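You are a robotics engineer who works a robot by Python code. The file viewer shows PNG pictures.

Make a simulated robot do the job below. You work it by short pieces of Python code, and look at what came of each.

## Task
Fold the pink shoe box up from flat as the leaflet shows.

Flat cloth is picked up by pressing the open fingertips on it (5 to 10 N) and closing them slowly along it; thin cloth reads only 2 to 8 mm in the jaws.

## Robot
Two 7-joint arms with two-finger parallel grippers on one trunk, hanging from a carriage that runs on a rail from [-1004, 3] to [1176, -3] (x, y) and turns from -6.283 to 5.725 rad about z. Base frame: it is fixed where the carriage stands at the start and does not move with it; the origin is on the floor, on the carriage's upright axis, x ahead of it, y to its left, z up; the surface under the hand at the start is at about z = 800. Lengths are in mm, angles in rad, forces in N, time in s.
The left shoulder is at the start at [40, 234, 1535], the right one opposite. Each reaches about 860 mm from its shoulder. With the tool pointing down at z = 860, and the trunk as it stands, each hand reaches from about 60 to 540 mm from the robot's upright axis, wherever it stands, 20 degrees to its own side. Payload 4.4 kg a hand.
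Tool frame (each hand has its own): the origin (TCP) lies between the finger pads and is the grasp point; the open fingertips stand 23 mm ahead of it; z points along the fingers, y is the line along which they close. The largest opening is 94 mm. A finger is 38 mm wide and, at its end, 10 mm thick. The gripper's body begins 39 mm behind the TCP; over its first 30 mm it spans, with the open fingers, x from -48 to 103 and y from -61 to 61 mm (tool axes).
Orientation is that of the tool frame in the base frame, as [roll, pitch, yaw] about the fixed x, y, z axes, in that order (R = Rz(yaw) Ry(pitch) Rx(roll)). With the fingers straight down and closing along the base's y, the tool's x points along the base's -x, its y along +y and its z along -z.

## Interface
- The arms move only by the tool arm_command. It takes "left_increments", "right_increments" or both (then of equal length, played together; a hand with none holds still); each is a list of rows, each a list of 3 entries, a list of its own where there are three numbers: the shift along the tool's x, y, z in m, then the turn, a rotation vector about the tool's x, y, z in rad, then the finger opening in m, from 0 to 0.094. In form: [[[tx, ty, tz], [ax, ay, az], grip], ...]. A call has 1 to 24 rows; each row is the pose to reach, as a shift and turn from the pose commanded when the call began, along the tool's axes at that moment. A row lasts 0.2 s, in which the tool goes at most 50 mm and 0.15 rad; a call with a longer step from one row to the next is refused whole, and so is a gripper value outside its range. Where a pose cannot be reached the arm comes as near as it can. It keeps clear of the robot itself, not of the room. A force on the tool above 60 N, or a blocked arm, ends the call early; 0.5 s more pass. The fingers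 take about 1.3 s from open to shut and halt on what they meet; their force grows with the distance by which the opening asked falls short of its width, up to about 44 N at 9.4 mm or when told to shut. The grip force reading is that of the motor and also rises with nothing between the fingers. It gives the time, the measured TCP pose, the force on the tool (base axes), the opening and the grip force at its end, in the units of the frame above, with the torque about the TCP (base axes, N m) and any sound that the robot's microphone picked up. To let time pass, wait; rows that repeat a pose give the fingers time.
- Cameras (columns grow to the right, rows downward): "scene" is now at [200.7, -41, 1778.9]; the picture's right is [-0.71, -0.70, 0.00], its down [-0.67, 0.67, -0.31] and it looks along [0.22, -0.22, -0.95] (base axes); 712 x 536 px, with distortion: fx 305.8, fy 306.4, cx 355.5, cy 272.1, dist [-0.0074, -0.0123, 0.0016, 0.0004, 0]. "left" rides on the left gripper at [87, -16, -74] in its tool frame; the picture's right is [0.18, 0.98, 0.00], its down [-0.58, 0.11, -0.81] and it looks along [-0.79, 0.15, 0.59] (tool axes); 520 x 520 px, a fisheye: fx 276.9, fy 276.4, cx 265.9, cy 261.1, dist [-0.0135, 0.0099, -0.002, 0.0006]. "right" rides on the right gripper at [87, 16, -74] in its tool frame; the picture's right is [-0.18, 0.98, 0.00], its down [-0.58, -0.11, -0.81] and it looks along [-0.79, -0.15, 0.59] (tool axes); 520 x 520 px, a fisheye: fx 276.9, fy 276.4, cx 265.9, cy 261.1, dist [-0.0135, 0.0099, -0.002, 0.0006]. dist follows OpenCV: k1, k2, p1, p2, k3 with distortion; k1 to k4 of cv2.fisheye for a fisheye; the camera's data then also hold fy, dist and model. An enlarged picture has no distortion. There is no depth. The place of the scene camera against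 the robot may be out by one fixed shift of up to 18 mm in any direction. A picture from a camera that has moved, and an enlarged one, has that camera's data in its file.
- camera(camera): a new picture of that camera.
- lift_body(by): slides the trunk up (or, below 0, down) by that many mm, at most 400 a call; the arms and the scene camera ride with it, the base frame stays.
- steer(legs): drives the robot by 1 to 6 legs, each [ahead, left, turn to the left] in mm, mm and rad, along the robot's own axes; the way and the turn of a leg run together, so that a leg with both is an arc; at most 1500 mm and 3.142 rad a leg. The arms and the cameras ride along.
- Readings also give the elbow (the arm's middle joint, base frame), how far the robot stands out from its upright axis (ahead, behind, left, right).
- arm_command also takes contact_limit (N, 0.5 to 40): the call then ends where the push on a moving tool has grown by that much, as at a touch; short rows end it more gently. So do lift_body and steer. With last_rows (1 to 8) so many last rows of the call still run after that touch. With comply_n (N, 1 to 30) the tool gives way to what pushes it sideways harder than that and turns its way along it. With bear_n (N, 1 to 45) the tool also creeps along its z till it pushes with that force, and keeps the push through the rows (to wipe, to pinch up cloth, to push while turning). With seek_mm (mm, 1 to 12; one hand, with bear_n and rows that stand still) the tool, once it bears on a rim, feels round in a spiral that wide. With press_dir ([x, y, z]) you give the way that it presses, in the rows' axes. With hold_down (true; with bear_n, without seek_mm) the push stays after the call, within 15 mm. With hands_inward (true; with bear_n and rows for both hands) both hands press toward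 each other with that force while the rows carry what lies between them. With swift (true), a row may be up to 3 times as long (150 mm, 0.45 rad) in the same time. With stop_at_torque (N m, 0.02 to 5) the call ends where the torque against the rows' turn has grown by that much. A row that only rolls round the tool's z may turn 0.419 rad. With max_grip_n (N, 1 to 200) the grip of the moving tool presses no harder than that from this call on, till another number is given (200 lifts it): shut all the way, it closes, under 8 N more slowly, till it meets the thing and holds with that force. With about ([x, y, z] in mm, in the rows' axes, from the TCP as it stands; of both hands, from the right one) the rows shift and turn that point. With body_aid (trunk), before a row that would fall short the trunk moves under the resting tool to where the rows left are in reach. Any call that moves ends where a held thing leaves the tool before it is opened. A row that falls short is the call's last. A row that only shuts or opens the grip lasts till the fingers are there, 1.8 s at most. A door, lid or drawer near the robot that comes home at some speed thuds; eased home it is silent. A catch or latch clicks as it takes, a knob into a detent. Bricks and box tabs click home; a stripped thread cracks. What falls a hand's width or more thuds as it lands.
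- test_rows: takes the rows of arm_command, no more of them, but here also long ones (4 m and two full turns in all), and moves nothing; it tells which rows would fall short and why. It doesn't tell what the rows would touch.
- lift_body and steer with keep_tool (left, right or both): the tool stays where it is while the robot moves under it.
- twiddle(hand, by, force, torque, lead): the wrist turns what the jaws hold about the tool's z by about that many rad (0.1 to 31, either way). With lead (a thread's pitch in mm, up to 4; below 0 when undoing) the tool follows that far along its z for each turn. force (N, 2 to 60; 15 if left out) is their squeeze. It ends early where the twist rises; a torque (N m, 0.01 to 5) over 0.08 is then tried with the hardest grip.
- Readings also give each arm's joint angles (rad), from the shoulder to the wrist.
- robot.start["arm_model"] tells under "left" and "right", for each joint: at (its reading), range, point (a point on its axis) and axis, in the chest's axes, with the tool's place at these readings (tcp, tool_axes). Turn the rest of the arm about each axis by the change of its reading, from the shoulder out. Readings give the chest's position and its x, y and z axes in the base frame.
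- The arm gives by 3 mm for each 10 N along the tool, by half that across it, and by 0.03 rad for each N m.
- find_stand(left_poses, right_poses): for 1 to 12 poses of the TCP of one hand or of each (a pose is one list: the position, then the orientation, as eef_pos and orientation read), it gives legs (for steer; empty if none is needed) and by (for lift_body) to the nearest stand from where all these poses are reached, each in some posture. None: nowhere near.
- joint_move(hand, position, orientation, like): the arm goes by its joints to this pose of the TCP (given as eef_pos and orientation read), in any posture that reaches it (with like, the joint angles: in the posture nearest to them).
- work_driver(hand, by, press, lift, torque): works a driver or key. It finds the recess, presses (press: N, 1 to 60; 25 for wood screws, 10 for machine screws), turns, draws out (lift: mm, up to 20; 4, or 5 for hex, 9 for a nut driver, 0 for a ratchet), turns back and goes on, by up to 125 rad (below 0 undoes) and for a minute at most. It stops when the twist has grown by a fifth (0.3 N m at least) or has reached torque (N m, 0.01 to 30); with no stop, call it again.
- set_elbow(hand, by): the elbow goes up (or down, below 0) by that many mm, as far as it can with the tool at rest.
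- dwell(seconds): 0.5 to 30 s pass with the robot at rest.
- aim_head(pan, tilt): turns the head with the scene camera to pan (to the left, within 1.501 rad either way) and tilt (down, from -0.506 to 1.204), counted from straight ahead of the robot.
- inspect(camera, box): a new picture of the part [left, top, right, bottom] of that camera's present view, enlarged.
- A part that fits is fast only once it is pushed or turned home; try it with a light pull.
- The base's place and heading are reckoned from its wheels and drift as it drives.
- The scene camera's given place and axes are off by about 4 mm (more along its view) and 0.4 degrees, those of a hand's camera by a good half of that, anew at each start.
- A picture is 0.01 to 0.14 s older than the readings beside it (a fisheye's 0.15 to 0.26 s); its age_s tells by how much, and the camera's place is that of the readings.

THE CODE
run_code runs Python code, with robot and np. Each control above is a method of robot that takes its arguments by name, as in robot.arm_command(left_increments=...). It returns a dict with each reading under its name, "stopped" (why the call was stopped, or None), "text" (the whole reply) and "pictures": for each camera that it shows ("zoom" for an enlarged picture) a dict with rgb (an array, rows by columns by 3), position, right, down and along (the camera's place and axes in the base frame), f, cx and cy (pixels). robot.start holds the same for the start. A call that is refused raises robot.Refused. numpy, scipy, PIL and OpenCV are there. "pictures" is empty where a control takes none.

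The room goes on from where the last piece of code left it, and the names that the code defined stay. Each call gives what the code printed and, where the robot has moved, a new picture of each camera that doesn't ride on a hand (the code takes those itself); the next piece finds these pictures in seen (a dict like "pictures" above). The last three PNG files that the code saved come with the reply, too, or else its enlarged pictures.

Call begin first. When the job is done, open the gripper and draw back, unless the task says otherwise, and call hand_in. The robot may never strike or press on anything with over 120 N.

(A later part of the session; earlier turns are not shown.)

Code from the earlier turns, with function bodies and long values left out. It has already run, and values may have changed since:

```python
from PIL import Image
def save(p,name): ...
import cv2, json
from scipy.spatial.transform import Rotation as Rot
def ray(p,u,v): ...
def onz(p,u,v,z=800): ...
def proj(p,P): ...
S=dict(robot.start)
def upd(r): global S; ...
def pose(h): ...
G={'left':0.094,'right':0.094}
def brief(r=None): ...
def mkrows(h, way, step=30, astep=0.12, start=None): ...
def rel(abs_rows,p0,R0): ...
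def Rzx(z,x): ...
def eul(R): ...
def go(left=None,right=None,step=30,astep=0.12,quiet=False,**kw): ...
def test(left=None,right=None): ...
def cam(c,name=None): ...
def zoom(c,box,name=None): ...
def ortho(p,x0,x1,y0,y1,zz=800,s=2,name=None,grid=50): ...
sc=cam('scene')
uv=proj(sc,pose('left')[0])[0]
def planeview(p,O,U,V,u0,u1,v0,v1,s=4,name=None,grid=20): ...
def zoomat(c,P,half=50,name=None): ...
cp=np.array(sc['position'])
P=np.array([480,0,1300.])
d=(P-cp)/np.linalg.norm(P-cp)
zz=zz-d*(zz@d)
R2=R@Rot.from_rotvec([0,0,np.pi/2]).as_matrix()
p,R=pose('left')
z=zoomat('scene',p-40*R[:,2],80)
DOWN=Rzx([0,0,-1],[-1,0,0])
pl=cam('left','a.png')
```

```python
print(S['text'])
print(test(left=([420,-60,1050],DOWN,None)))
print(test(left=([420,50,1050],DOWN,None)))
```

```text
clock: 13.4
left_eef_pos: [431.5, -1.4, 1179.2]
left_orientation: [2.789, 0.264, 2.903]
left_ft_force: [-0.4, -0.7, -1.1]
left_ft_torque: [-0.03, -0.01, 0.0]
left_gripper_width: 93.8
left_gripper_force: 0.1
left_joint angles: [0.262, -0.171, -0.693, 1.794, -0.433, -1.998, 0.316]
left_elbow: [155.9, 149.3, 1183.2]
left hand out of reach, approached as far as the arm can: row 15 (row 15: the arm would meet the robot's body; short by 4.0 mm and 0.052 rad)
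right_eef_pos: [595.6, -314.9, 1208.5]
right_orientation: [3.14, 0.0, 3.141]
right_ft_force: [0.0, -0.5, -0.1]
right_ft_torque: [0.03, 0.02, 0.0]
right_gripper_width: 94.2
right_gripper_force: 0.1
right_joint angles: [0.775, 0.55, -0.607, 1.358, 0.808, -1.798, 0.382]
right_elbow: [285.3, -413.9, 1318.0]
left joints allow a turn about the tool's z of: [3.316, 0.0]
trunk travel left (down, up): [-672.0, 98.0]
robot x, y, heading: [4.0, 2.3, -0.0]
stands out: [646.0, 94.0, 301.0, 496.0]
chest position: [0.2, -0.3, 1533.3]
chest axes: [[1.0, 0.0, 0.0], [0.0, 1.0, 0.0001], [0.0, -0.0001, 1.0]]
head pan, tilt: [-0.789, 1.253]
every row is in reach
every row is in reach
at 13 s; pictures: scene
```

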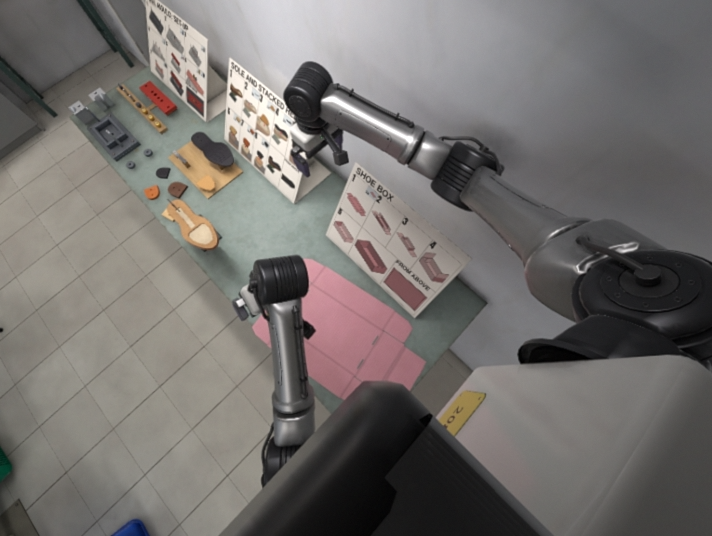

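```python
STD=('clock:','left_','right_','trunk travel','robot x','stands out','chest ','head pan','left joints allow','right joints allow')
def extra(r):
    return [l for l in r['text'].split('\n') if not l.startswith(STD)]
def brief(r=None):
    r=r or S
    for h in('left','right'):
        print(h[0],np.array(r[h+'_eef_pos']),np.array(r[h+'_orientation']),'F',np.array(r[h+'_ft_force']),'w',r[h+'_gripper_width'],r[h+'_gripper_force'],'el',np.round(r[h+'_elbow']))
    print('  stopped',r.get('stopped'),'t',r.get('clock'),extra(r))
class Short(Exception): pass
def go(left=None,right=None,step=30,astep=0.12,quiet=False,start=None,**kw):
    A={};st={}
    for h,w in(('left',left),('right',right)):
        if w is not None:
            if isinstance(w,tuple): w=[w]
            st[h]=(start or {}).get(h) or pose(h);A[h]=mkrows(h,w,step,astep,start=st[h])
    n=max(len(a) for a in A.values())
    for h in A: A[h]+= [A[h][-1]]*(n-len(A[h]))
    i=0
    while i<n:
        args={h+'_increments':rel(A[h][i:i+24],*st[h]) for h in A}
        r=upd(robot.arm_command(**args,**kw))
        for h in A:
            st[h]=A[h][min(i+23,n-1)][:2];G[h]=A[h][min(i+23,n-1)][2]
        if 'out of reach' in r['text']:
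            brief(r); raise Short()
        if r['stopped']: break
        i+=24
    if not quiet: brief(r)
    return r
AM=robot.start['arm_model']
def fk(h,q,full=False):
    m=AM[h];R=np.eye(3);t=np.zeros(3);pts=[];axs=[]
    for i in range(7):
        a=np.array(m['axis'][i]);a=a/np.linalg.norm(a);p=np.array(m['point'][i])
        pts.append(R@p+t);axs.append(R@a)
        Ri=Rot.from_rotvec(a*(q[i]-m['at'][i])).as_matrix()
        t=R@(p-Ri@p)+t;R=R@Ri
    tcp=R@np.array(m['tcp'])+t;RT=R@np.array(m['tool_axes']).T
    return (tcp,RT,np.array(pts),np.array(axs)) if full else (tcp,RT)
def chest(): return np.array(S['chest position']),np.array(S['chest axes']).T
c0,CR=chest();t,RT=fk('left',S['left_joint angles']);print(c0+CR@t,eul(CR@RT))
r=upd(robot.set_elbow(hand='left',by=80));brief(r)
go(left=([330,0,1050],DOWN,None))
pl=cam('left','a.png')
ortho(pl,0,720,-340,160,name='b.png');
```

```text
[ 431.232   -1.686 1177.684] [2.790407837718622, 0.26387866947139016, 2.90231226823891]
l [ 431.5   -1.5 1179.3] [2.789 0.262 2.902] F [-0.4 -0.3  0.1] w 93.8 0.0 el [ 156.  149. 1183.]
r [ 595.6 -315.1 1208.5] [3.14  0.    3.141] F [0.7 0.2 0. ] w 94.2 0.0 el [ 285. -414. 1318.]
  stopped None t 13.8 ['left hand out of reach, approached as far as the arm can: row 1']
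l [ 329.5    0.1 1049. ] [-3.137  0.004 -3.14 ] F [-0.1  0.7  1.1] w 93.8 0.1 el [  48.  164. 1165.]
r [ 595.7 -314.9 1208.5] [3.14  0.    3.141] F [ 0.2  0.2 -0.4] w 94.2 0.2 el [ 287. -414. 1318.]
  stopped None t 15.6 []
at 16 s; pictures: scene, a.png, b.png
```

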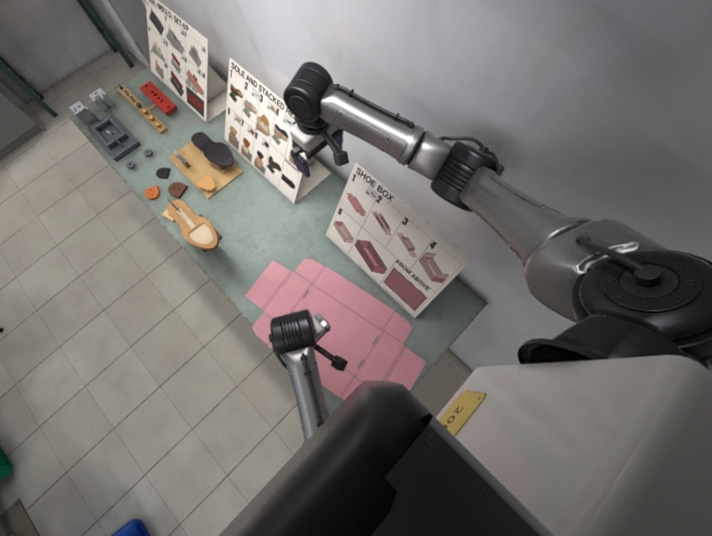

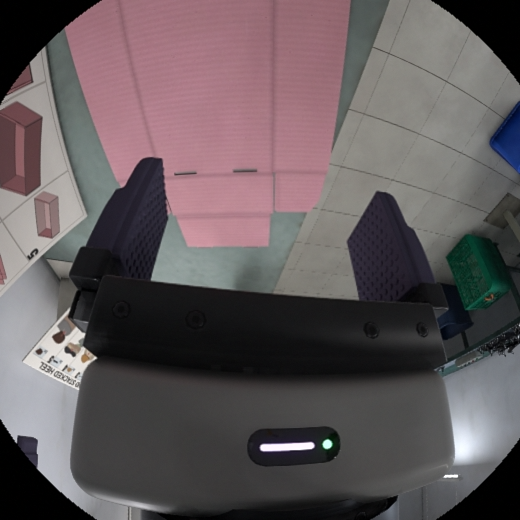

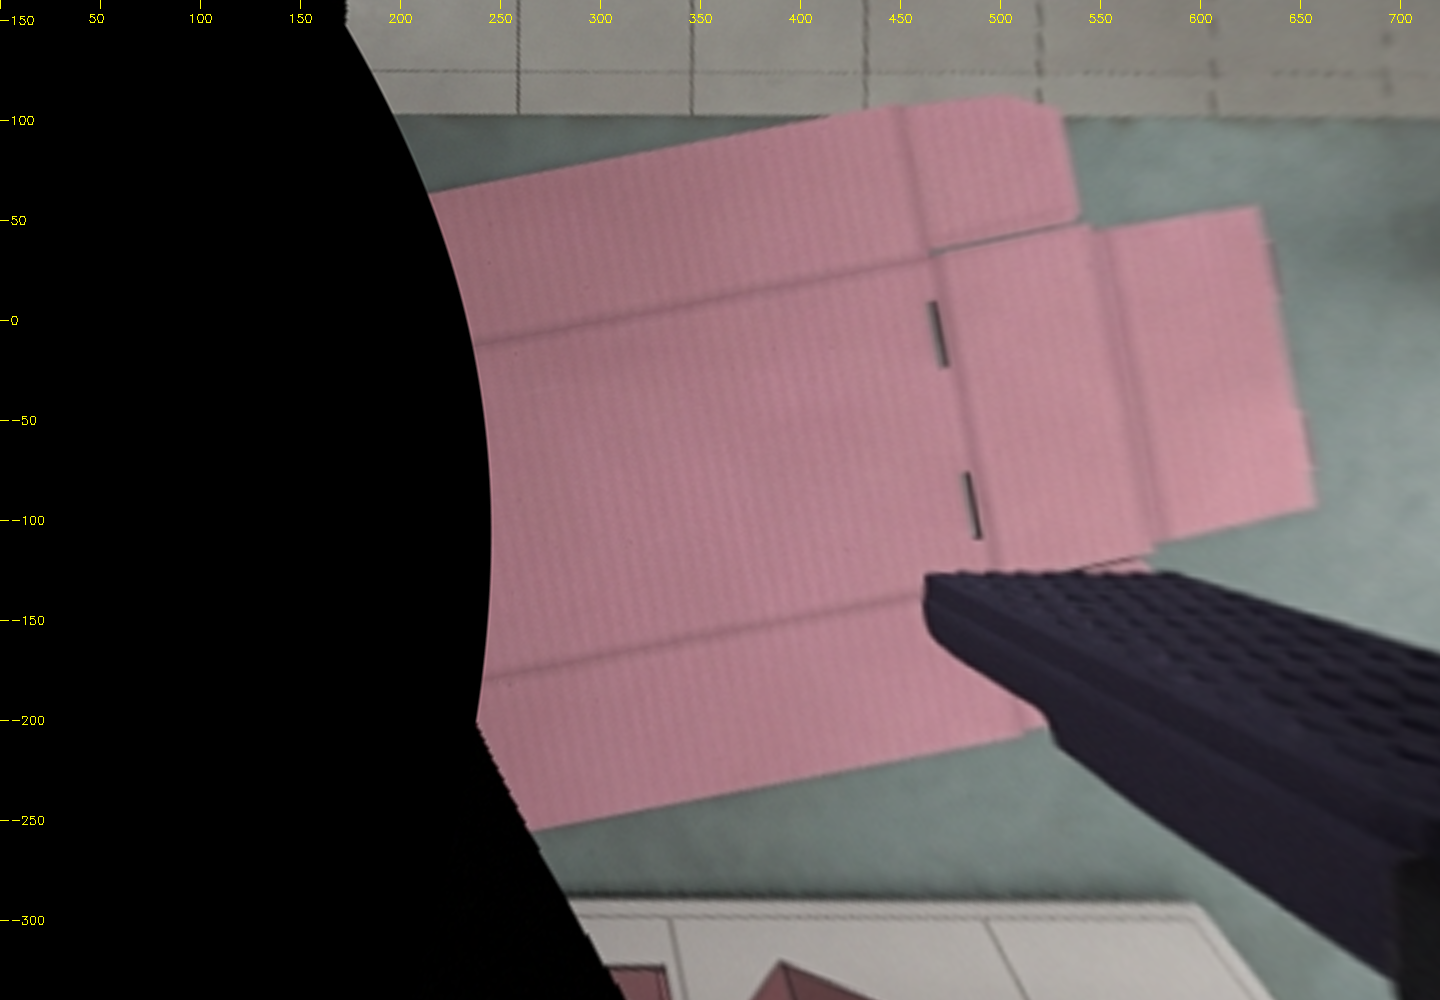

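```python
from scipy.optimize import least_squares
def ik(h,P,R,q0=None,ch=None,elb=None,w=0.02):
    c0,CR=ch or chest()
    Pl=CR.T@(np.array(P,float)-c0);Rl=CR.T@R
    rng=np.array(AM[h]['range']);mid=rng.mean(1);half=(rng[:,1]-rng[:,0])/2
    q0=np.array(AM[h]['at']) if q0 is None else np.array(q0)
    sgn=1 if h=='left' else -1
    def f(q):
        t,RT,pts,_=fk(h,q,True)
        e=[(t-Pl),300*Rot.from_matrix(Rl.T@RT).as_rotvec(),2*((q-mid)/half)**5]
        e.append([w*(sgn*pts[3][1]-(elb or 400))*0.3])
        return np.concatenate(e)
    s=least_squares(f,np.clip(q0,rng[:,0]+.01,rng[:,1]-.01),bounds=(rng[:,0],rng[:,1]))
    t,RT,pts,_=fk(h,s.x,True)
    return s.x,np.linalg.norm(t-Pl),np.linalg.norm(Rot.from_matrix(Rl.T@RT).as_rotvec()),c0+pts@CR.T
def jm(h,P,R,like=None,**k):
    if like is None:
        q,e1,e2,pts=ik(h,P,R,**k);print('ik',q,round(e1,1),round(e2,3),'elbow',pts[3])
        like=q
    r=upd(robot.joint_move(hand=h,position=list(map(float,P)),orientation=eul(R),like=list(map(float,like))));brief(r);return r
def Rz(a): return Rot.from_rotvec([0,0,a]).as_matrix()
go(right=([560,-280,1230],Rz(2.6)@DOWN,None),astep=0.14)
cam('right','a.png')
jm('left',[400,80,1030],DOWN)
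```

```text
l [ 330.3   -1.7 1051.1] [-3.137  0.004  3.142] F [ 0.3 -0.7 -0.8] w 93.8 0.0 el [  50.  168. 1168.]
r [ 577.2 -288.1 1212.9] [ 3.134  0.    -1.864] F [ 0.3  0.  -0.2] w 94.2 0.0 el [ 288. -428. 1326.]
  stopped stopped in row 11 (right hand): the arm was blocked (forearm on something outside); the commanded pose is now the measured one t 19.3 ['the right forearm leant on something, up to 66 N', 'hardest press of base, trunk or arm so far: 63 N', 'stops so far: 1', 'stopped in row 11 (right hand): the arm was blocked (forearm on something outside); the commanded pose is now the measured one']
ik [ 0.829  0.461 -1.596  1.664  0.857 -1.306  1.311] 0.0 0.0 elbow [ 297.755  372.365 1296.889]
l [ 400.3   80.7 1030.6] [-3.139  0.002 -3.137] F [-0.9  0.6 -0.5] w 93.8 0.1 el [ 287.  369. 1287.]
r [ 577.  -288.  1212.8] [ 3.135  0.003 -1.864] F [0.3 0.4 0.6] w 94.2 0.1 el [ 288. -428. 1326.]
  stopped None t 21.8 ['hardest press of base, trunk or arm so far: 63 N', 'stops so far: 1']
at 22 s; hardest press of base, trunk or arm so far: 63 N; pictures: scene, a.png
```

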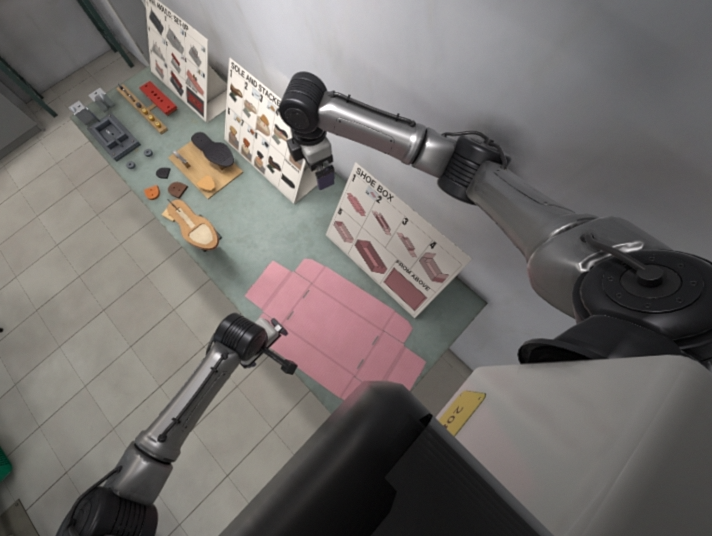

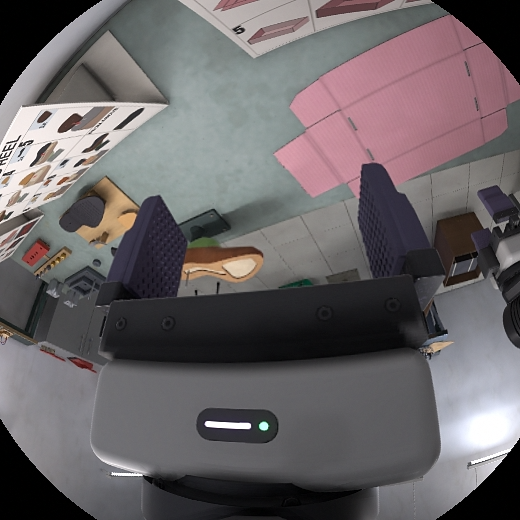

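```python
r=upd(robot.set_elbow(hand='right',by=-45));brief(r);print(S['stands out'])
sc=robot.start['pictures']['scene']
for uv,x in(((356,163),597+4),((471,258),180+4)):
    o,d=ray(sc,*uv);print(o+d*(x-o[0])/d[0])
```

```text
l [ 400.4   80.3 1030.5] [-3.139  0.002 -3.137] F [-0.5  0.1  0.3] w 93.8 0.0 el [ 287.  373. 1289.]
r [ 576.9 -288.3 1212.8] [ 3.135  0.003 -1.864] F [ 1.3 -0.1 -0.3] w 94.2 0.1 el [ 278. -382. 1281.]
  stopped None t 22.9 ['hardest press of base, trunk or arm so far: 63 N', 'stops so far: 1']
[642.0, 94.0, 438.0, 455.0]
[ 601.    -446.314 1044.937]
[ 184.    -529.729  897.529]
at 23 s; hardest press of base, trunk or arm so far: 63 N; pictures: scene
```

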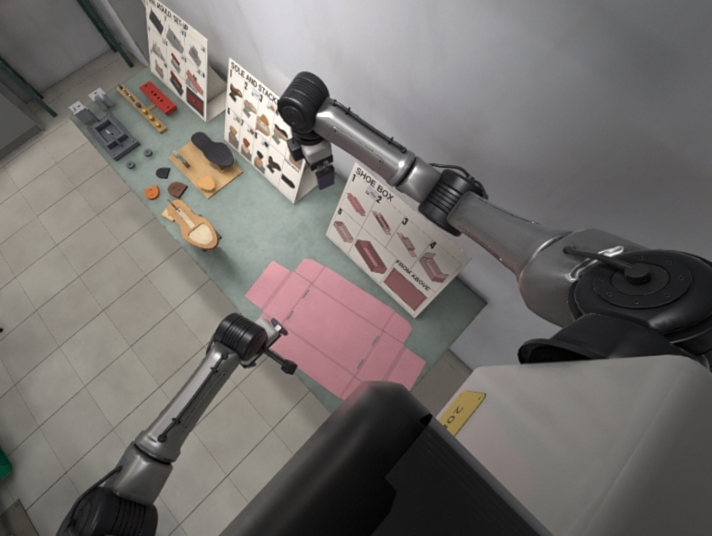

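```python
print([l for l in S['text'].split('\n') if 'allow' in l])
R=Rz(-2.4)@DOWN
print(test(left=([400,80,1030],R,None)))
R=Rz(2.4)@DOWN
print(test(left=([400,80,1030],R,None)))
```

```text
[]
every row is in reach
every row is in reach
at 23 s; hardest press of base, trunk or arm so far: 63 N; pictures: scene
```

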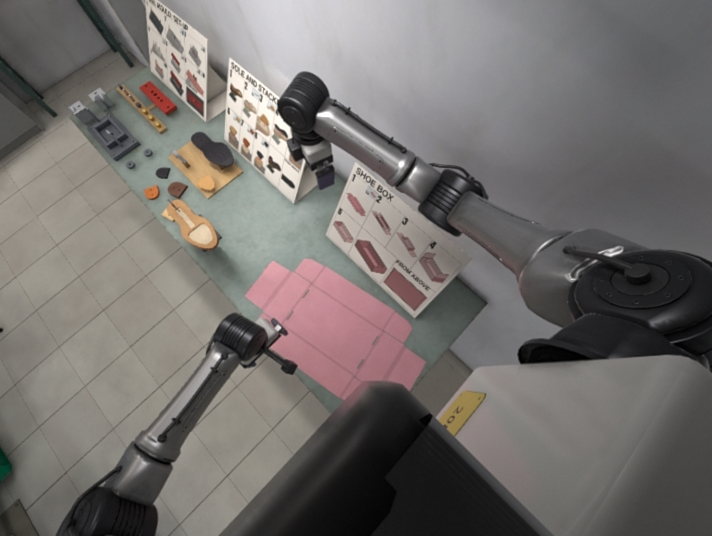

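```python
go(left=[([400,80,1030],Rz(-1.3)@DOWN,None),([400,80,1030],Rz(-2.4)@DOWN,None)],astep=0.14)
print(S['left_joint angles'])
pl=cam('left','a.png')
im=pl['rgb'].copy()
for zz in range(800,1500,100):
    uv=proj(pl,[94,0,zz])[0];cv2.circle(im,(int(uv[0]),int(uv[1])),3,(255,255,0),-1);cv2.putText(im,str(zz),(int(uv[0])+4,int(uv[1])),0,0.35,(255,255,0))
Image.fromarray(im).resize((1040,1040)).save('a.png')
```

```text
l [ 400.    80.3 1030.1] [-3.14   0.     0.734] F [ 0.5 -0.1  0.4] w 93.8 0.0 el [ 360.  348. 1376.]
r [ 576.9 -287.9 1212.7] [ 3.135  0.003 -1.862] F [ 0.7 -0.4  0.1] w 94.2 0.0 el [ 279. -374. 1280.]
  stopped None t 27.0 ['hardest press of base, trunk or arm so far: 63 N', 'stops so far: 1']
[1.147, 0.38, -2.051, 1.656, 1.047, -1.023, -0.881]
at 27 s; hardest press of base, trunk or arm so far: 63 N; pictures: scene, a.png
```

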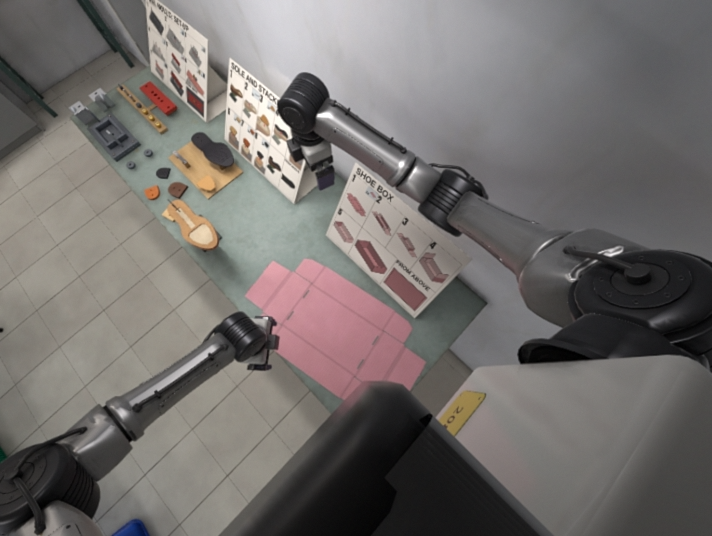

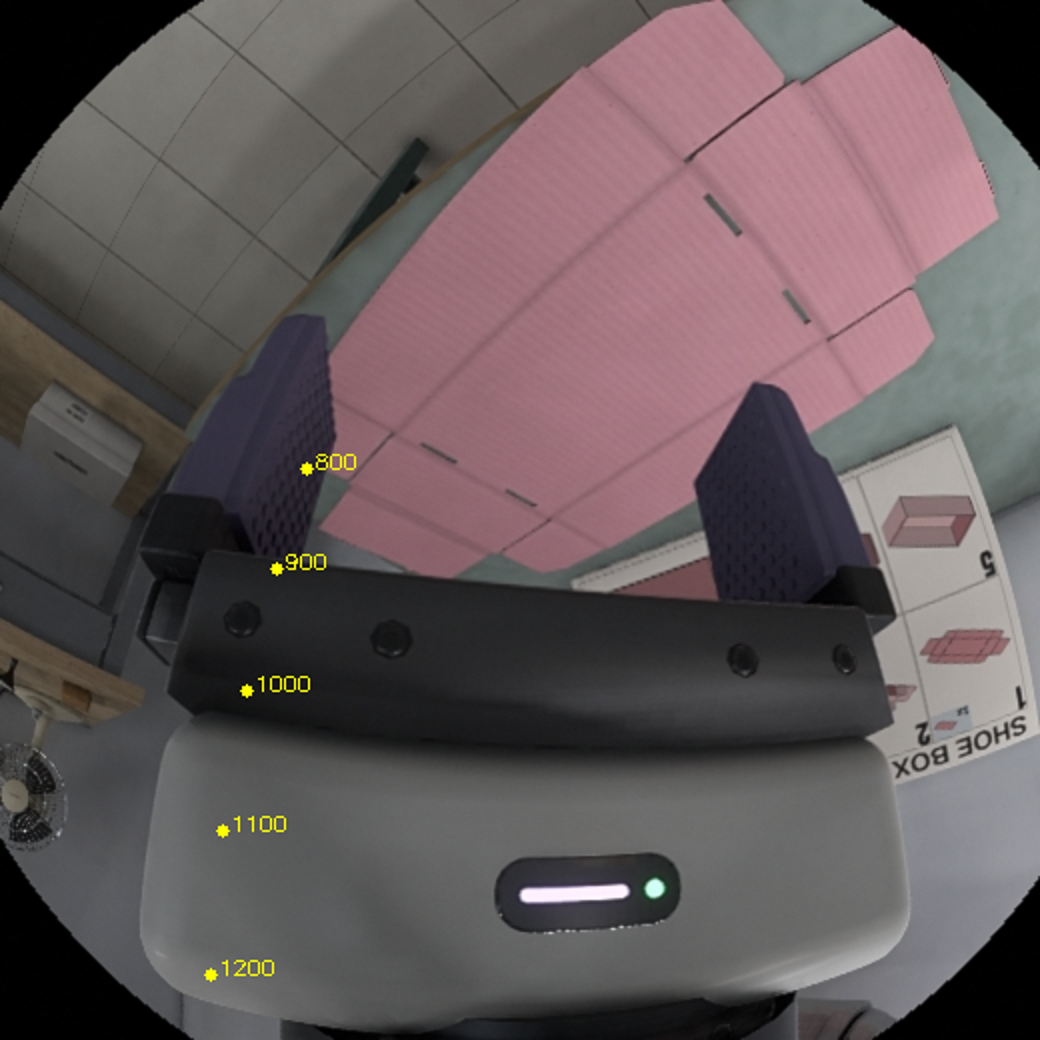

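```python
p,R=pose('left')
R2=R@Rot.from_rotvec([0,-0.9,0]).as_matrix()
print(R2[:,2],test(left=([380,80,1030],R2,None)))
go(left=([380,80,1030],R2,None),astep=0.14)
pl=cam('left','a.png')
im=pl['rgb'].copy()
for zz in range(800,1500,100):
    uv=proj(pl,[94,0,zz])[0];cv2.circle(im,(int(uv[0]),int(uv[1])),3,(255,255,0),-1);cv2.putText(im,str(zz),(int(uv[0])+4,int(uv[1])),0,0.35,(255,255,0))
Image.fromarray(im).resize((1040,1040)).save('a.png')
```

```text
[-0.582 -0.524 -0.622] every row is in reach
l [ 379.9   79.4 1029.3] [3.136 0.903 0.733] F [0.  0.4 0.5] w 93.8 0.1 el [ 305.  381. 1311.]
r [ 576.8 -288.  1212.7] [ 3.135  0.003 -1.862] F [0.5 0.  0.9] w 94.2 0.0 el [ 279. -374. 1280.]
  stopped None t 28.8 ['hardest press of base, trunk or arm so far: 63 N', 'stops so far: 1']
at 29 s; hardest press of base, trunk or arm so far: 63 N; pictures: scene, a.png
```

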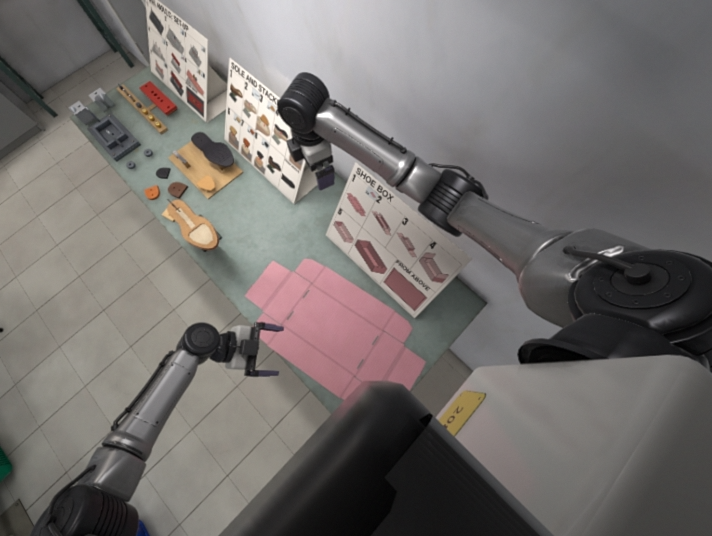

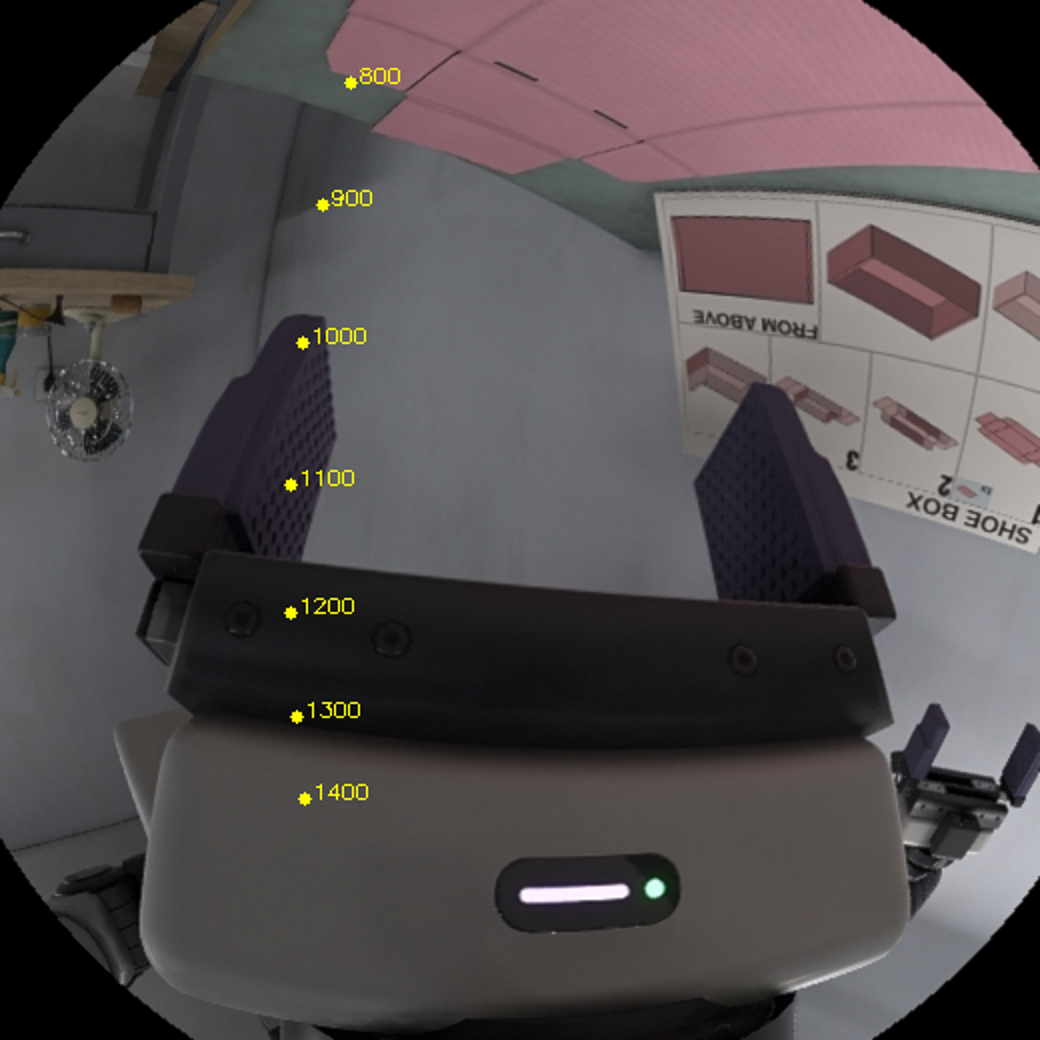

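```python
def armpts(h,q=None,ch=None):
    c0,CR=ch or chest()
    t,RT,pts,_=fk(h,S[h+'_joint angles'] if q is None else q,True)
    return c0+pts@CR.T,c0+CR@t,CR@RT
def leafd(P):
    # distance to the leaflet board (and the room wall)
    P=np.atleast_2d(P);a=np.array([-287,800.]);b=np.array([-440,1050.]);d=b-a
    t=np.clip(((P[:,1:]-a)@d)/(d@d),0,1);q=a+t[:,None]*d
    dx=np.maximum(0,np.maximum(178-P[:,0],P[:,0]-600))
    return np.sqrt(dx**2+((P[:,1:]-q)**2).sum(1))
def clear(h,q=None,ch=None):
    pts,t,RT=armpts(h,q,ch)
    sph=[(pts[1]+(pts[3]-pts[1])*s,70) for s in np.linspace(0,1,6)]+[(pts[3],83)]+[(pts[3]+(pts[5]-pts[3])*s,50) for s in np.linspace(0,1,6)]+[(pts[5],60),(t-70*RT[:,2],62),(t+RT@np.array([92,16 if h=='right' else -16,-80]),22),(t,25)]
    P=np.array([s[0] for s in sph]);r=np.array([s[1] for s in sph])
    return dict(leaf=round(float((leafd(P)-r).min())),wall=round(float((P[:,1]+512-r).min())))
STD=STD+('hardest press','stops so far')
_b=brief
def brief(r=None):
    _b(r);print('  clr',clear('right'))
th=np.radians(11.26);U=np.array([np.cos(th),np.sin(th),0]);V=np.array([-np.sin(th),np.cos(th),0]);Z=np.array([0,0,1.])
RL=Rzx(-Z,V)
go(left=([330,130,1080],RL,0.0),astep=0.14)
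go(right=([520,-220,1170],Rz(0.6)@DOWN,None),astep=0.14)
go(right=([420,-130,1080],Rz(th)@DOWN,0.05),astep=0.14)
```

```text
l [ 330.2  127.9 1082.1] [ 3.136 -0.006  1.773] F [ 0.6  0.2 -0.5] w 0.0 33.7 el [ 331.  421. 1388.]
r [ 576.8 -288.1 1212.6] [ 3.135  0.003 -1.864] F [ 0.1 -0.8  0.4] w 94.2 0.1 el [ 279. -374. 1280.]
  stopped None t 31.2 []
  clr {'leaf': 156, 'wall': 52}
l [ 330.2  128.1 1081.8] [ 3.138 -0.004  1.77 ] F [ 0.3 -0.3  0.7] w 0.0 33.9 el [ 331.  421. 1388.]
r [ 519.2 -219.6 1169.5] [-3.14   0.    -2.539] F [ 0.7 -0.2 -0.3] w 94.2 0.0 el [ 243. -383. 1256.]
  stopped None t 32.6 []
  clr {'leaf': 131, 'wall': 49}
l [ 330.5  128.  1081.9] [ 3.138 -0.004  1.77 ] F [-0.1  0.3  0.9] w 0.0 34.5 el [ 331.  421. 1388.]
r [ 422.8 -128.  1081.4] [-3.137 -0.004 -2.943] F [-0.2  0.5  0.2] w 49.8 0.1 el [ 176. -339. 1201.]
  stopped None t 34.2 []
  clr {'leaf': 99, 'wall': 91}
at 34 s; hardest press of base, trunk or arm so far: 63 N; pictures: scene
```

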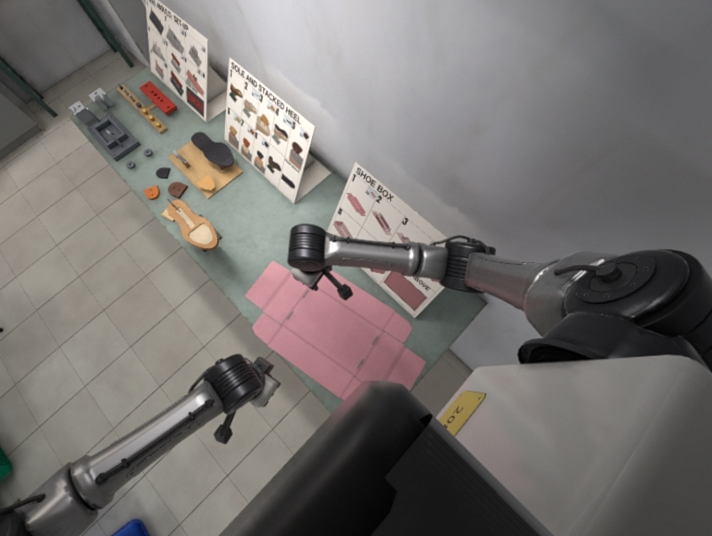

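```python
go(right=([390,-110,990],Rz(th)@DOWN,0.05),left=([320,130,1000],RL,0.0))
r=upd(robot.lift_body(by=-100));brief(r)
pl=cam('left','a.png');pr=cam('right','b.png')
ortho(pl,0,720,-340,160,name='c.png',zz=802);
```

```text
l [319.6 132.8 999.6] [-3.14  -0.001  1.762] F [-0.1  0.  -0.2] w 0.0 34.3 el [ 320.  403. 1342.]
r [ 388.5 -111.1  991. ] [ 3.14   0.003 -2.95 ] F [ 1.  -0.3  1. ] w 49.8 0.0 el [ 142. -321. 1185.]
  stopped None t 35.5 []
  clr {'leaf': 98, 'wall': 106}
l [319.9 131.5 899.7] [-3.14  -0.001  1.763] F [ 0.5  0.3 -0.1] w 0.0 34.0 el [ 317.  402. 1244.]
r [ 390.1 -110.9  891.7] [ 3.14   0.003 -2.952] F [ 0.5  0.1 -0.5] w 49.8 0.0 el [ 143. -326. 1084.]
  stopped None t 37.3 []
  clr {'leaf': 40, 'wall': 106}
at 37 s; hardest press of base, trunk or arm so far: 63 N; pictures: scene, a.png, b.png, c.png
```

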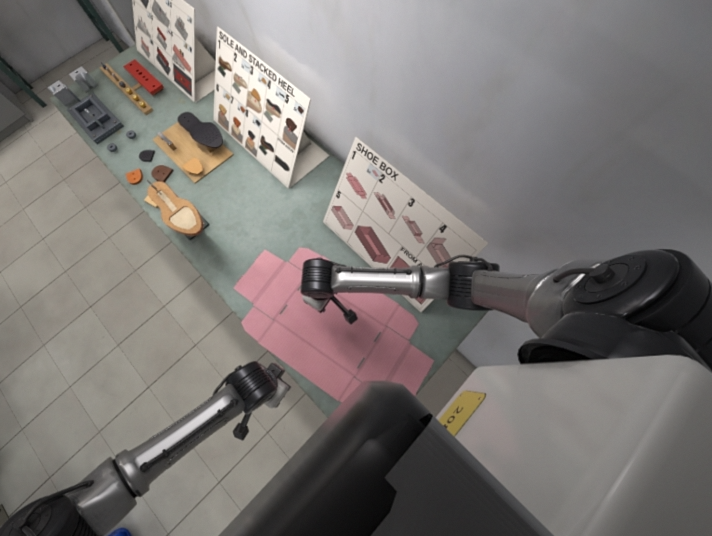

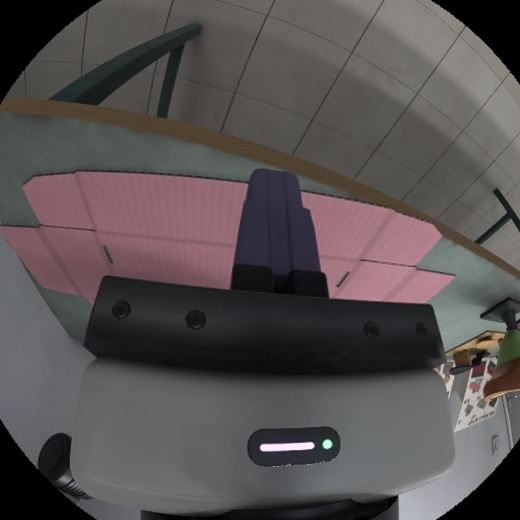

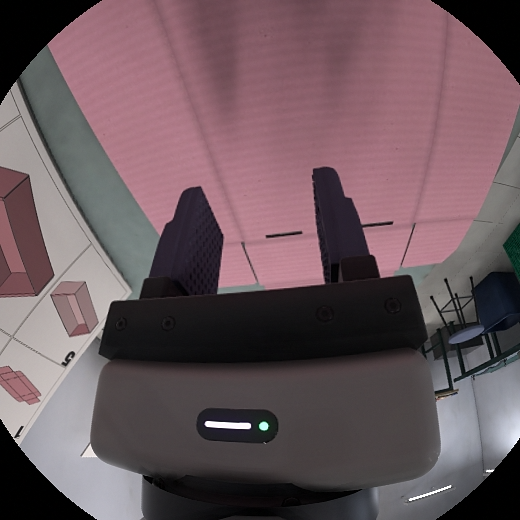

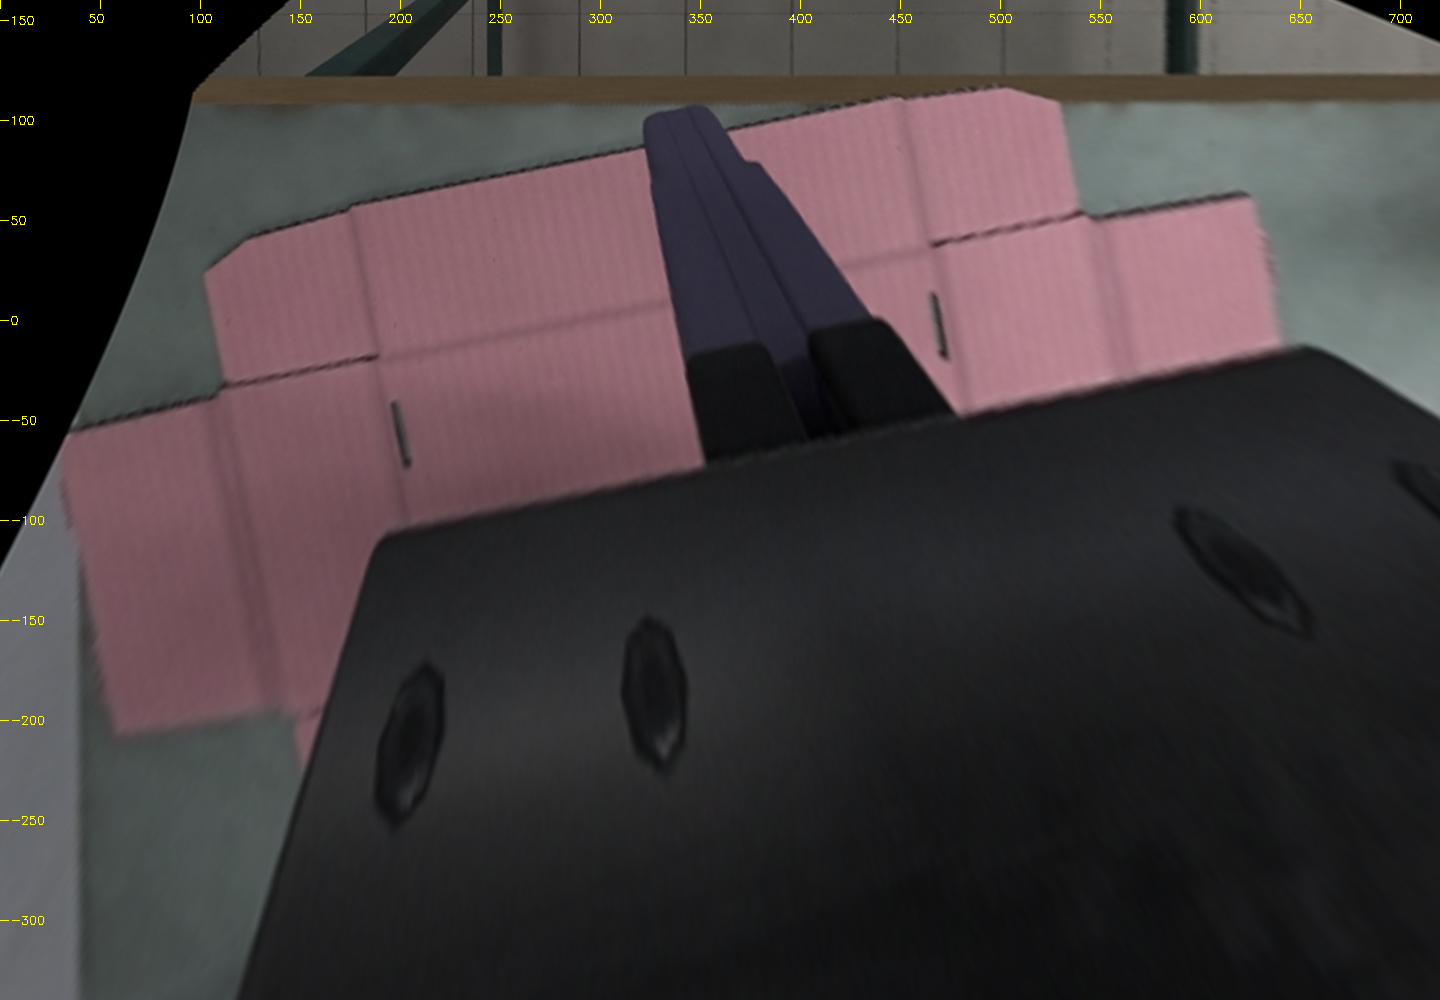

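```python
C=np.array([344.,-73.5,800])
def W(u,v,z=0): return C+u*U+v*V+z*Z
def wait(t=0.6):
    r=upd(robot.dwell(seconds=t));return r
def touch(h,d,dist,lim=3,step=1.5):
    p,R=pose(h)
    r=go(**{h:(p+np.array(d,float)*dist,R,None)},step=step,contact_limit=lim,quiet=True)
    r2=wait(0.5)
    print('touch',h,np.array(r2[h+'_eef_pos']),np.array(r2[h+'_orientation']),'F',np.array(r2[h+'_ft_force']),r['stopped'])
    return r
go(left=(W(-90,120,40),RL,None),quiet=True)
touch('left',-Z,25)
go(left=[(W(-90,120,40),RL,None),(W(-90,185,40),RL,None)],quiet=True)
touch('left',-Z,25)
cam('left','a.png');
```

```text
touch left [233.1  27.3 826.9] [-3.138 -0.002  1.769] F [-0.7  0.9 -0.3] stopped in row 11 (left hand): the force on the tool changed by as much as was asked; the commanded pose now lies on the row's line, as far along as the tool got
touch left [218.   87.3 824.4] [-3.139 -0.002  1.769] F [-0.5  0.5  0.7] stopped in row 13 (left hand): the force on the tool changed by as much as was asked; the commanded pose now lies on the row's line, as far along as the tool got
at 47 s; hardest press of base, trunk or arm so far: 63 N; pictures: scene, a.png
```

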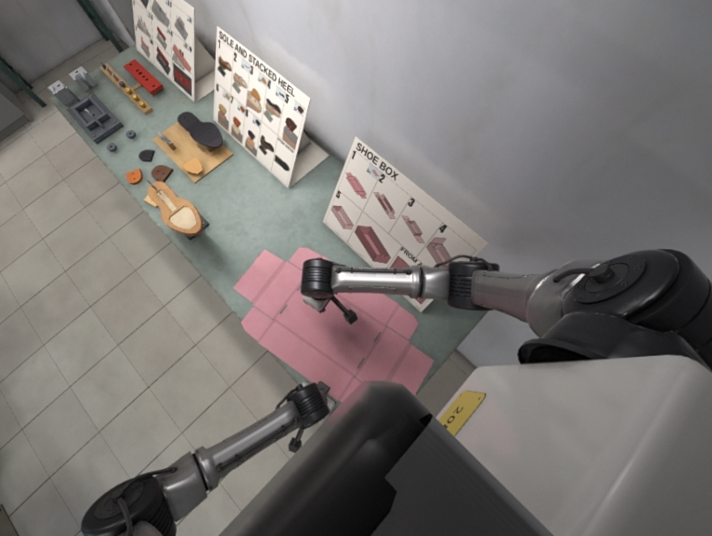

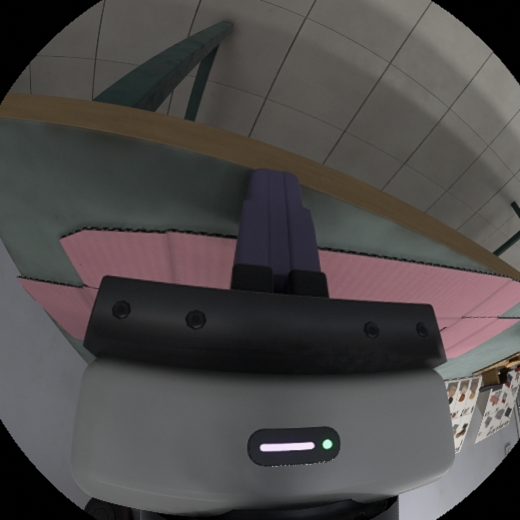

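```python
def nudge(h,d,n=3,rot=None,g=None,pr=True,**kw):
    p,R=pose(h)
    if g is not None: G[h]=g
    row=[list(map(float,R.T@np.array(d,float)/1000)),[0,0,0] if rot is None else list(map(float,R.T@np.array(rot,float))),G[h]]
    r=upd(robot.arm_command(**{h+'_increments':[row]*n},**kw))
    if pr: print(h[0],np.array(r[h+'_eef_pos']),'F',np.array(r[h+'_ft_force']),'T',np.array(r[h+'_ft_torque']),r['stopped'] or '',extra(r) or '')
    return r
for i in range(4): nudge('left',[0,0,-0.6],n=4)
nudge('left',[0,0,1.5],n=4)
RH=Rz(th)@DOWN
go(right=(W(40,-35,36),RH,0.05))
touch('right',-Z,20)
r=upd(robot.arm_command(right_increments=[[[0,0,0],[0,0,0],0.05]]*6,bear_n=20,hold_down=True));brief(r)
```

```text
l [218.   87.3 824.4] F [ 0.4 -0.4  0.3] T [ 0.01  0.02 -0.03]  
l [218.   87.4 824.3] F [-0.9  0.7  3.8] T [-0.09 -0.02 -0.02]  
l [218.   87.4 824.3] F [-0.2  0.5  2.6] T [-0.06 -0.03  0.01]  
l [217.9  87.4 824.3] F [-1.5  0.6  6.5] T [-0.03 -0.06 -0.05]  
l [218.   87.4 824.3] F [ 0.7 -0.2  3.4] T [-0.04 -0.01  0.01]  
l [218.   87.4 824.3] [-3.14   0.     1.769] F [-0.2  0.1  3.2] w 0.0 34.0 el [ 275.  352. 1166.]
r [390.6 -98.9 835.6] [ 3.14   0.001 -2.941] F [-0.1 -0.7  0.2] w 49.8 0.0 el [ 143. -296. 1082.]
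  stopped None t 52.1 []
  clr {'leaf': 56, 'wall': 130}
touch right [390.5 -99.9 825.7] [ 3.14   0.001 -2.941] F [-0.5  0.  -0.1] stopped in row 9 (right hand): the force on the tool changed by as much as was asked; the commanded pose now lies on the row's line, as far along as the tool got
l [218.3  87.9 822.7] [-3.14  -0.002  1.769] F [0.6 0.5 0.5] w 0.0 34.4 el [ 275.  352. 1166.]
r [390.6 -99.9 825.5] [-3.141  0.001 -2.941] F [-5.5 -0.8 17.2] w 49.8 0.0 el [ 143. -294. 1080.]
  stopped None t 56.2 []
  clr {'leaf': 58, 'wall': 132}
at 56 s; hardest press of base, trunk or arm so far: 63 N; pictures: scene
```

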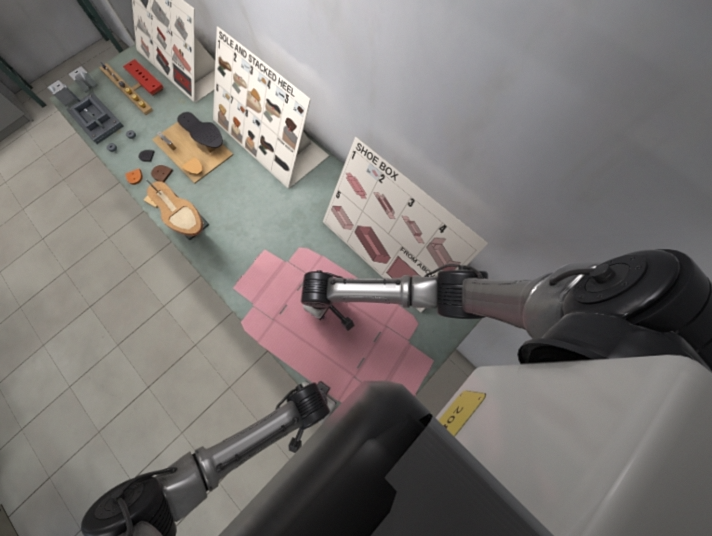

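```python
print(S['text'])
zoom('left',[200,140,360,300],'a.png')
nudge('left',3*V+[0,0,4],n=4)
touch('left',-Z,10,step=1)
for i in range(3): nudge('left',[0,0,-0.7],n=4)
```

```text
clock: 56.2
left_eef_pos: [218.3, 87.9, 822.7]
left_orientation: [-3.14, -0.002, 1.769]
left_ft_force: [0.6, 0.5, 0.5]
left_mean force: [0.01, 0.36, 1.01]
left_ft_torque: [0.01, 0.03, -0.01]
left_gripper_width: 0.0
left_gripper_force: 34.4
left_joint angles: [0.766, 0.398, -2.107, 1.723, 0.548, -1.063, 0.466]
left_elbow: [275.1, 351.7, 1166.0]
right_eef_pos: [390.6, -99.9, 825.5]
right_orientation: [-3.141, 0.001, -2.941]
right_ft_force: [-5.5, -0.8, 17.2]
right_mean force: [-5.62, -1.61, 18.29]
right_still pressing with: 20
right_ft_torque: [-0.09, 0.08, -0.02]
right_gripper_width: 49.8
right_gripper_force: 0.0
right_joint angles: [0.23, 0.225, -0.799, 1.365, 0.328, -1.379, 0.51]
right_elbow: [143.2, -294.4, 1079.5]
right joints allow a turn about the tool's z of: [2.269, -4.363]
trunk travel left (down, up): [-572.0, 198.0]
robot x, y, heading: [4.0, 2.3, -0.0]
stands out: [445.0, 94.0, 432.0, 378.0]
chest position: [0.9, -0.4, 1434.9]
chest axes: [[1.0, 0.0, -0.0001], [0.0, 1.0, -0.0004], [0.0001, 0.0004, 1.0]]
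head pan, tilt: [-0.789, 1.253]
hardest press of base, trunk or arm so far: 63 N
stops so far: 1
l [217.5  92.4 826.5] F [ 0.7 -0.3  0.3] T [ 0.   -0.04 -0.02]  
touch left [217.7  92.1 823.2] [-3.14  -0.002  1.769] F [ 0.4 -0.2 -0.4] stopped in row 6 (left hand): the force on the tool changed by as much as was asked; the commanded pose now lies on the row's line, as far along as the tool got
l [217.7  92.1 823.2] F [-0.7  0.5  0.8] T [0.   0.01 0.  ]  
l [217.7  92.1 823.2] F [-0.8  1.8  3.2] T [-0.04 -0.08  0.  ]  
l [217.7  92.1 823.2] F [-0.9  1.8  6.8] T [-0.05 -0.04  0.01]
at 62 s; hardest press of base, trunk or arm so far: 63 N; pictures: scene, a.png
```

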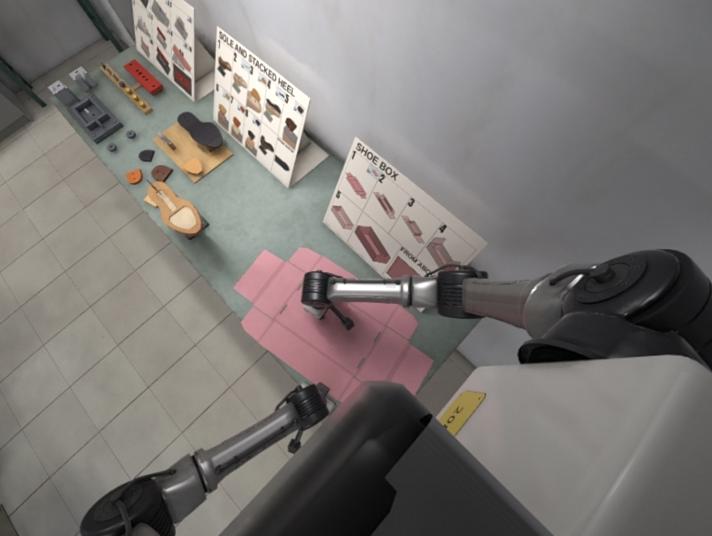

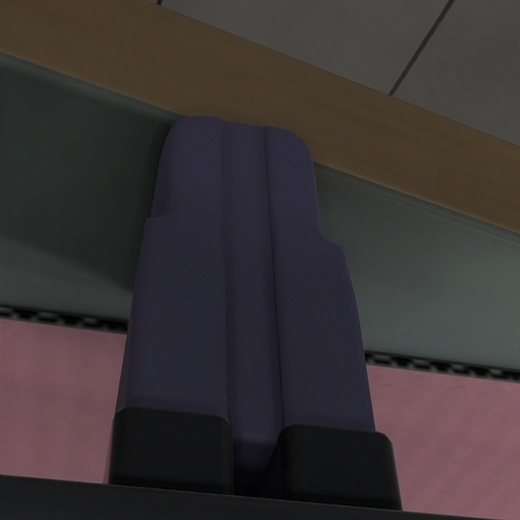

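```python
def uvz(P): 
    d=np.array(P)-C; return np.array([d@U,d@V,d[2]])
go(left=[(W(-90,187,32),RL,None),(W(15,186,32),RL,None)],quiet=True)
touch('left',-Z,12,step=1)
print(uvz(pose('left')[0]))
touch('left',-V,14,lim=3,step=0.8)
print(uvz(pose('left')[0]))
for i in range(2): nudge('left',-0.7*V,n=4)
print(uvz(pose('left')[0]))
cam('left','a.png');
```

```text
touch left [323.9 110.9 822.5] [-3.14  -0.002  1.769] F [0.3 0.5 0.7] stopped in row 10 (left hand): the force on the tool changed by as much as was asked; the commanded pose now lies on the row's line, as far along as the tool got
[ 16.293 184.775  22.5  ]
touch left [323.1 109.  821.4] [-3.139 -0.002  1.769] F [-0.1 -0.6  0.1] stopped in row 6 (left hand): the force on the tool changed by as much as was asked; the commanded pose now lies on the row's line, as far along as the tool got
[ 15.138 183.068  21.4  ]
l [322.6 107.8 823.5] F [-0.2 -0.4 -0.1] T [ 0.01 -0.01  0.02]  
l [322.5 108.  822.4] F [-0.2  0.4  0.6] T [-0.02  0.01 -0.01]  
[ 14.354 182.204  22.4  ]
at 71 s; hardest press of base, trunk or arm so far: 63 N; pictures: scene, a.png
```

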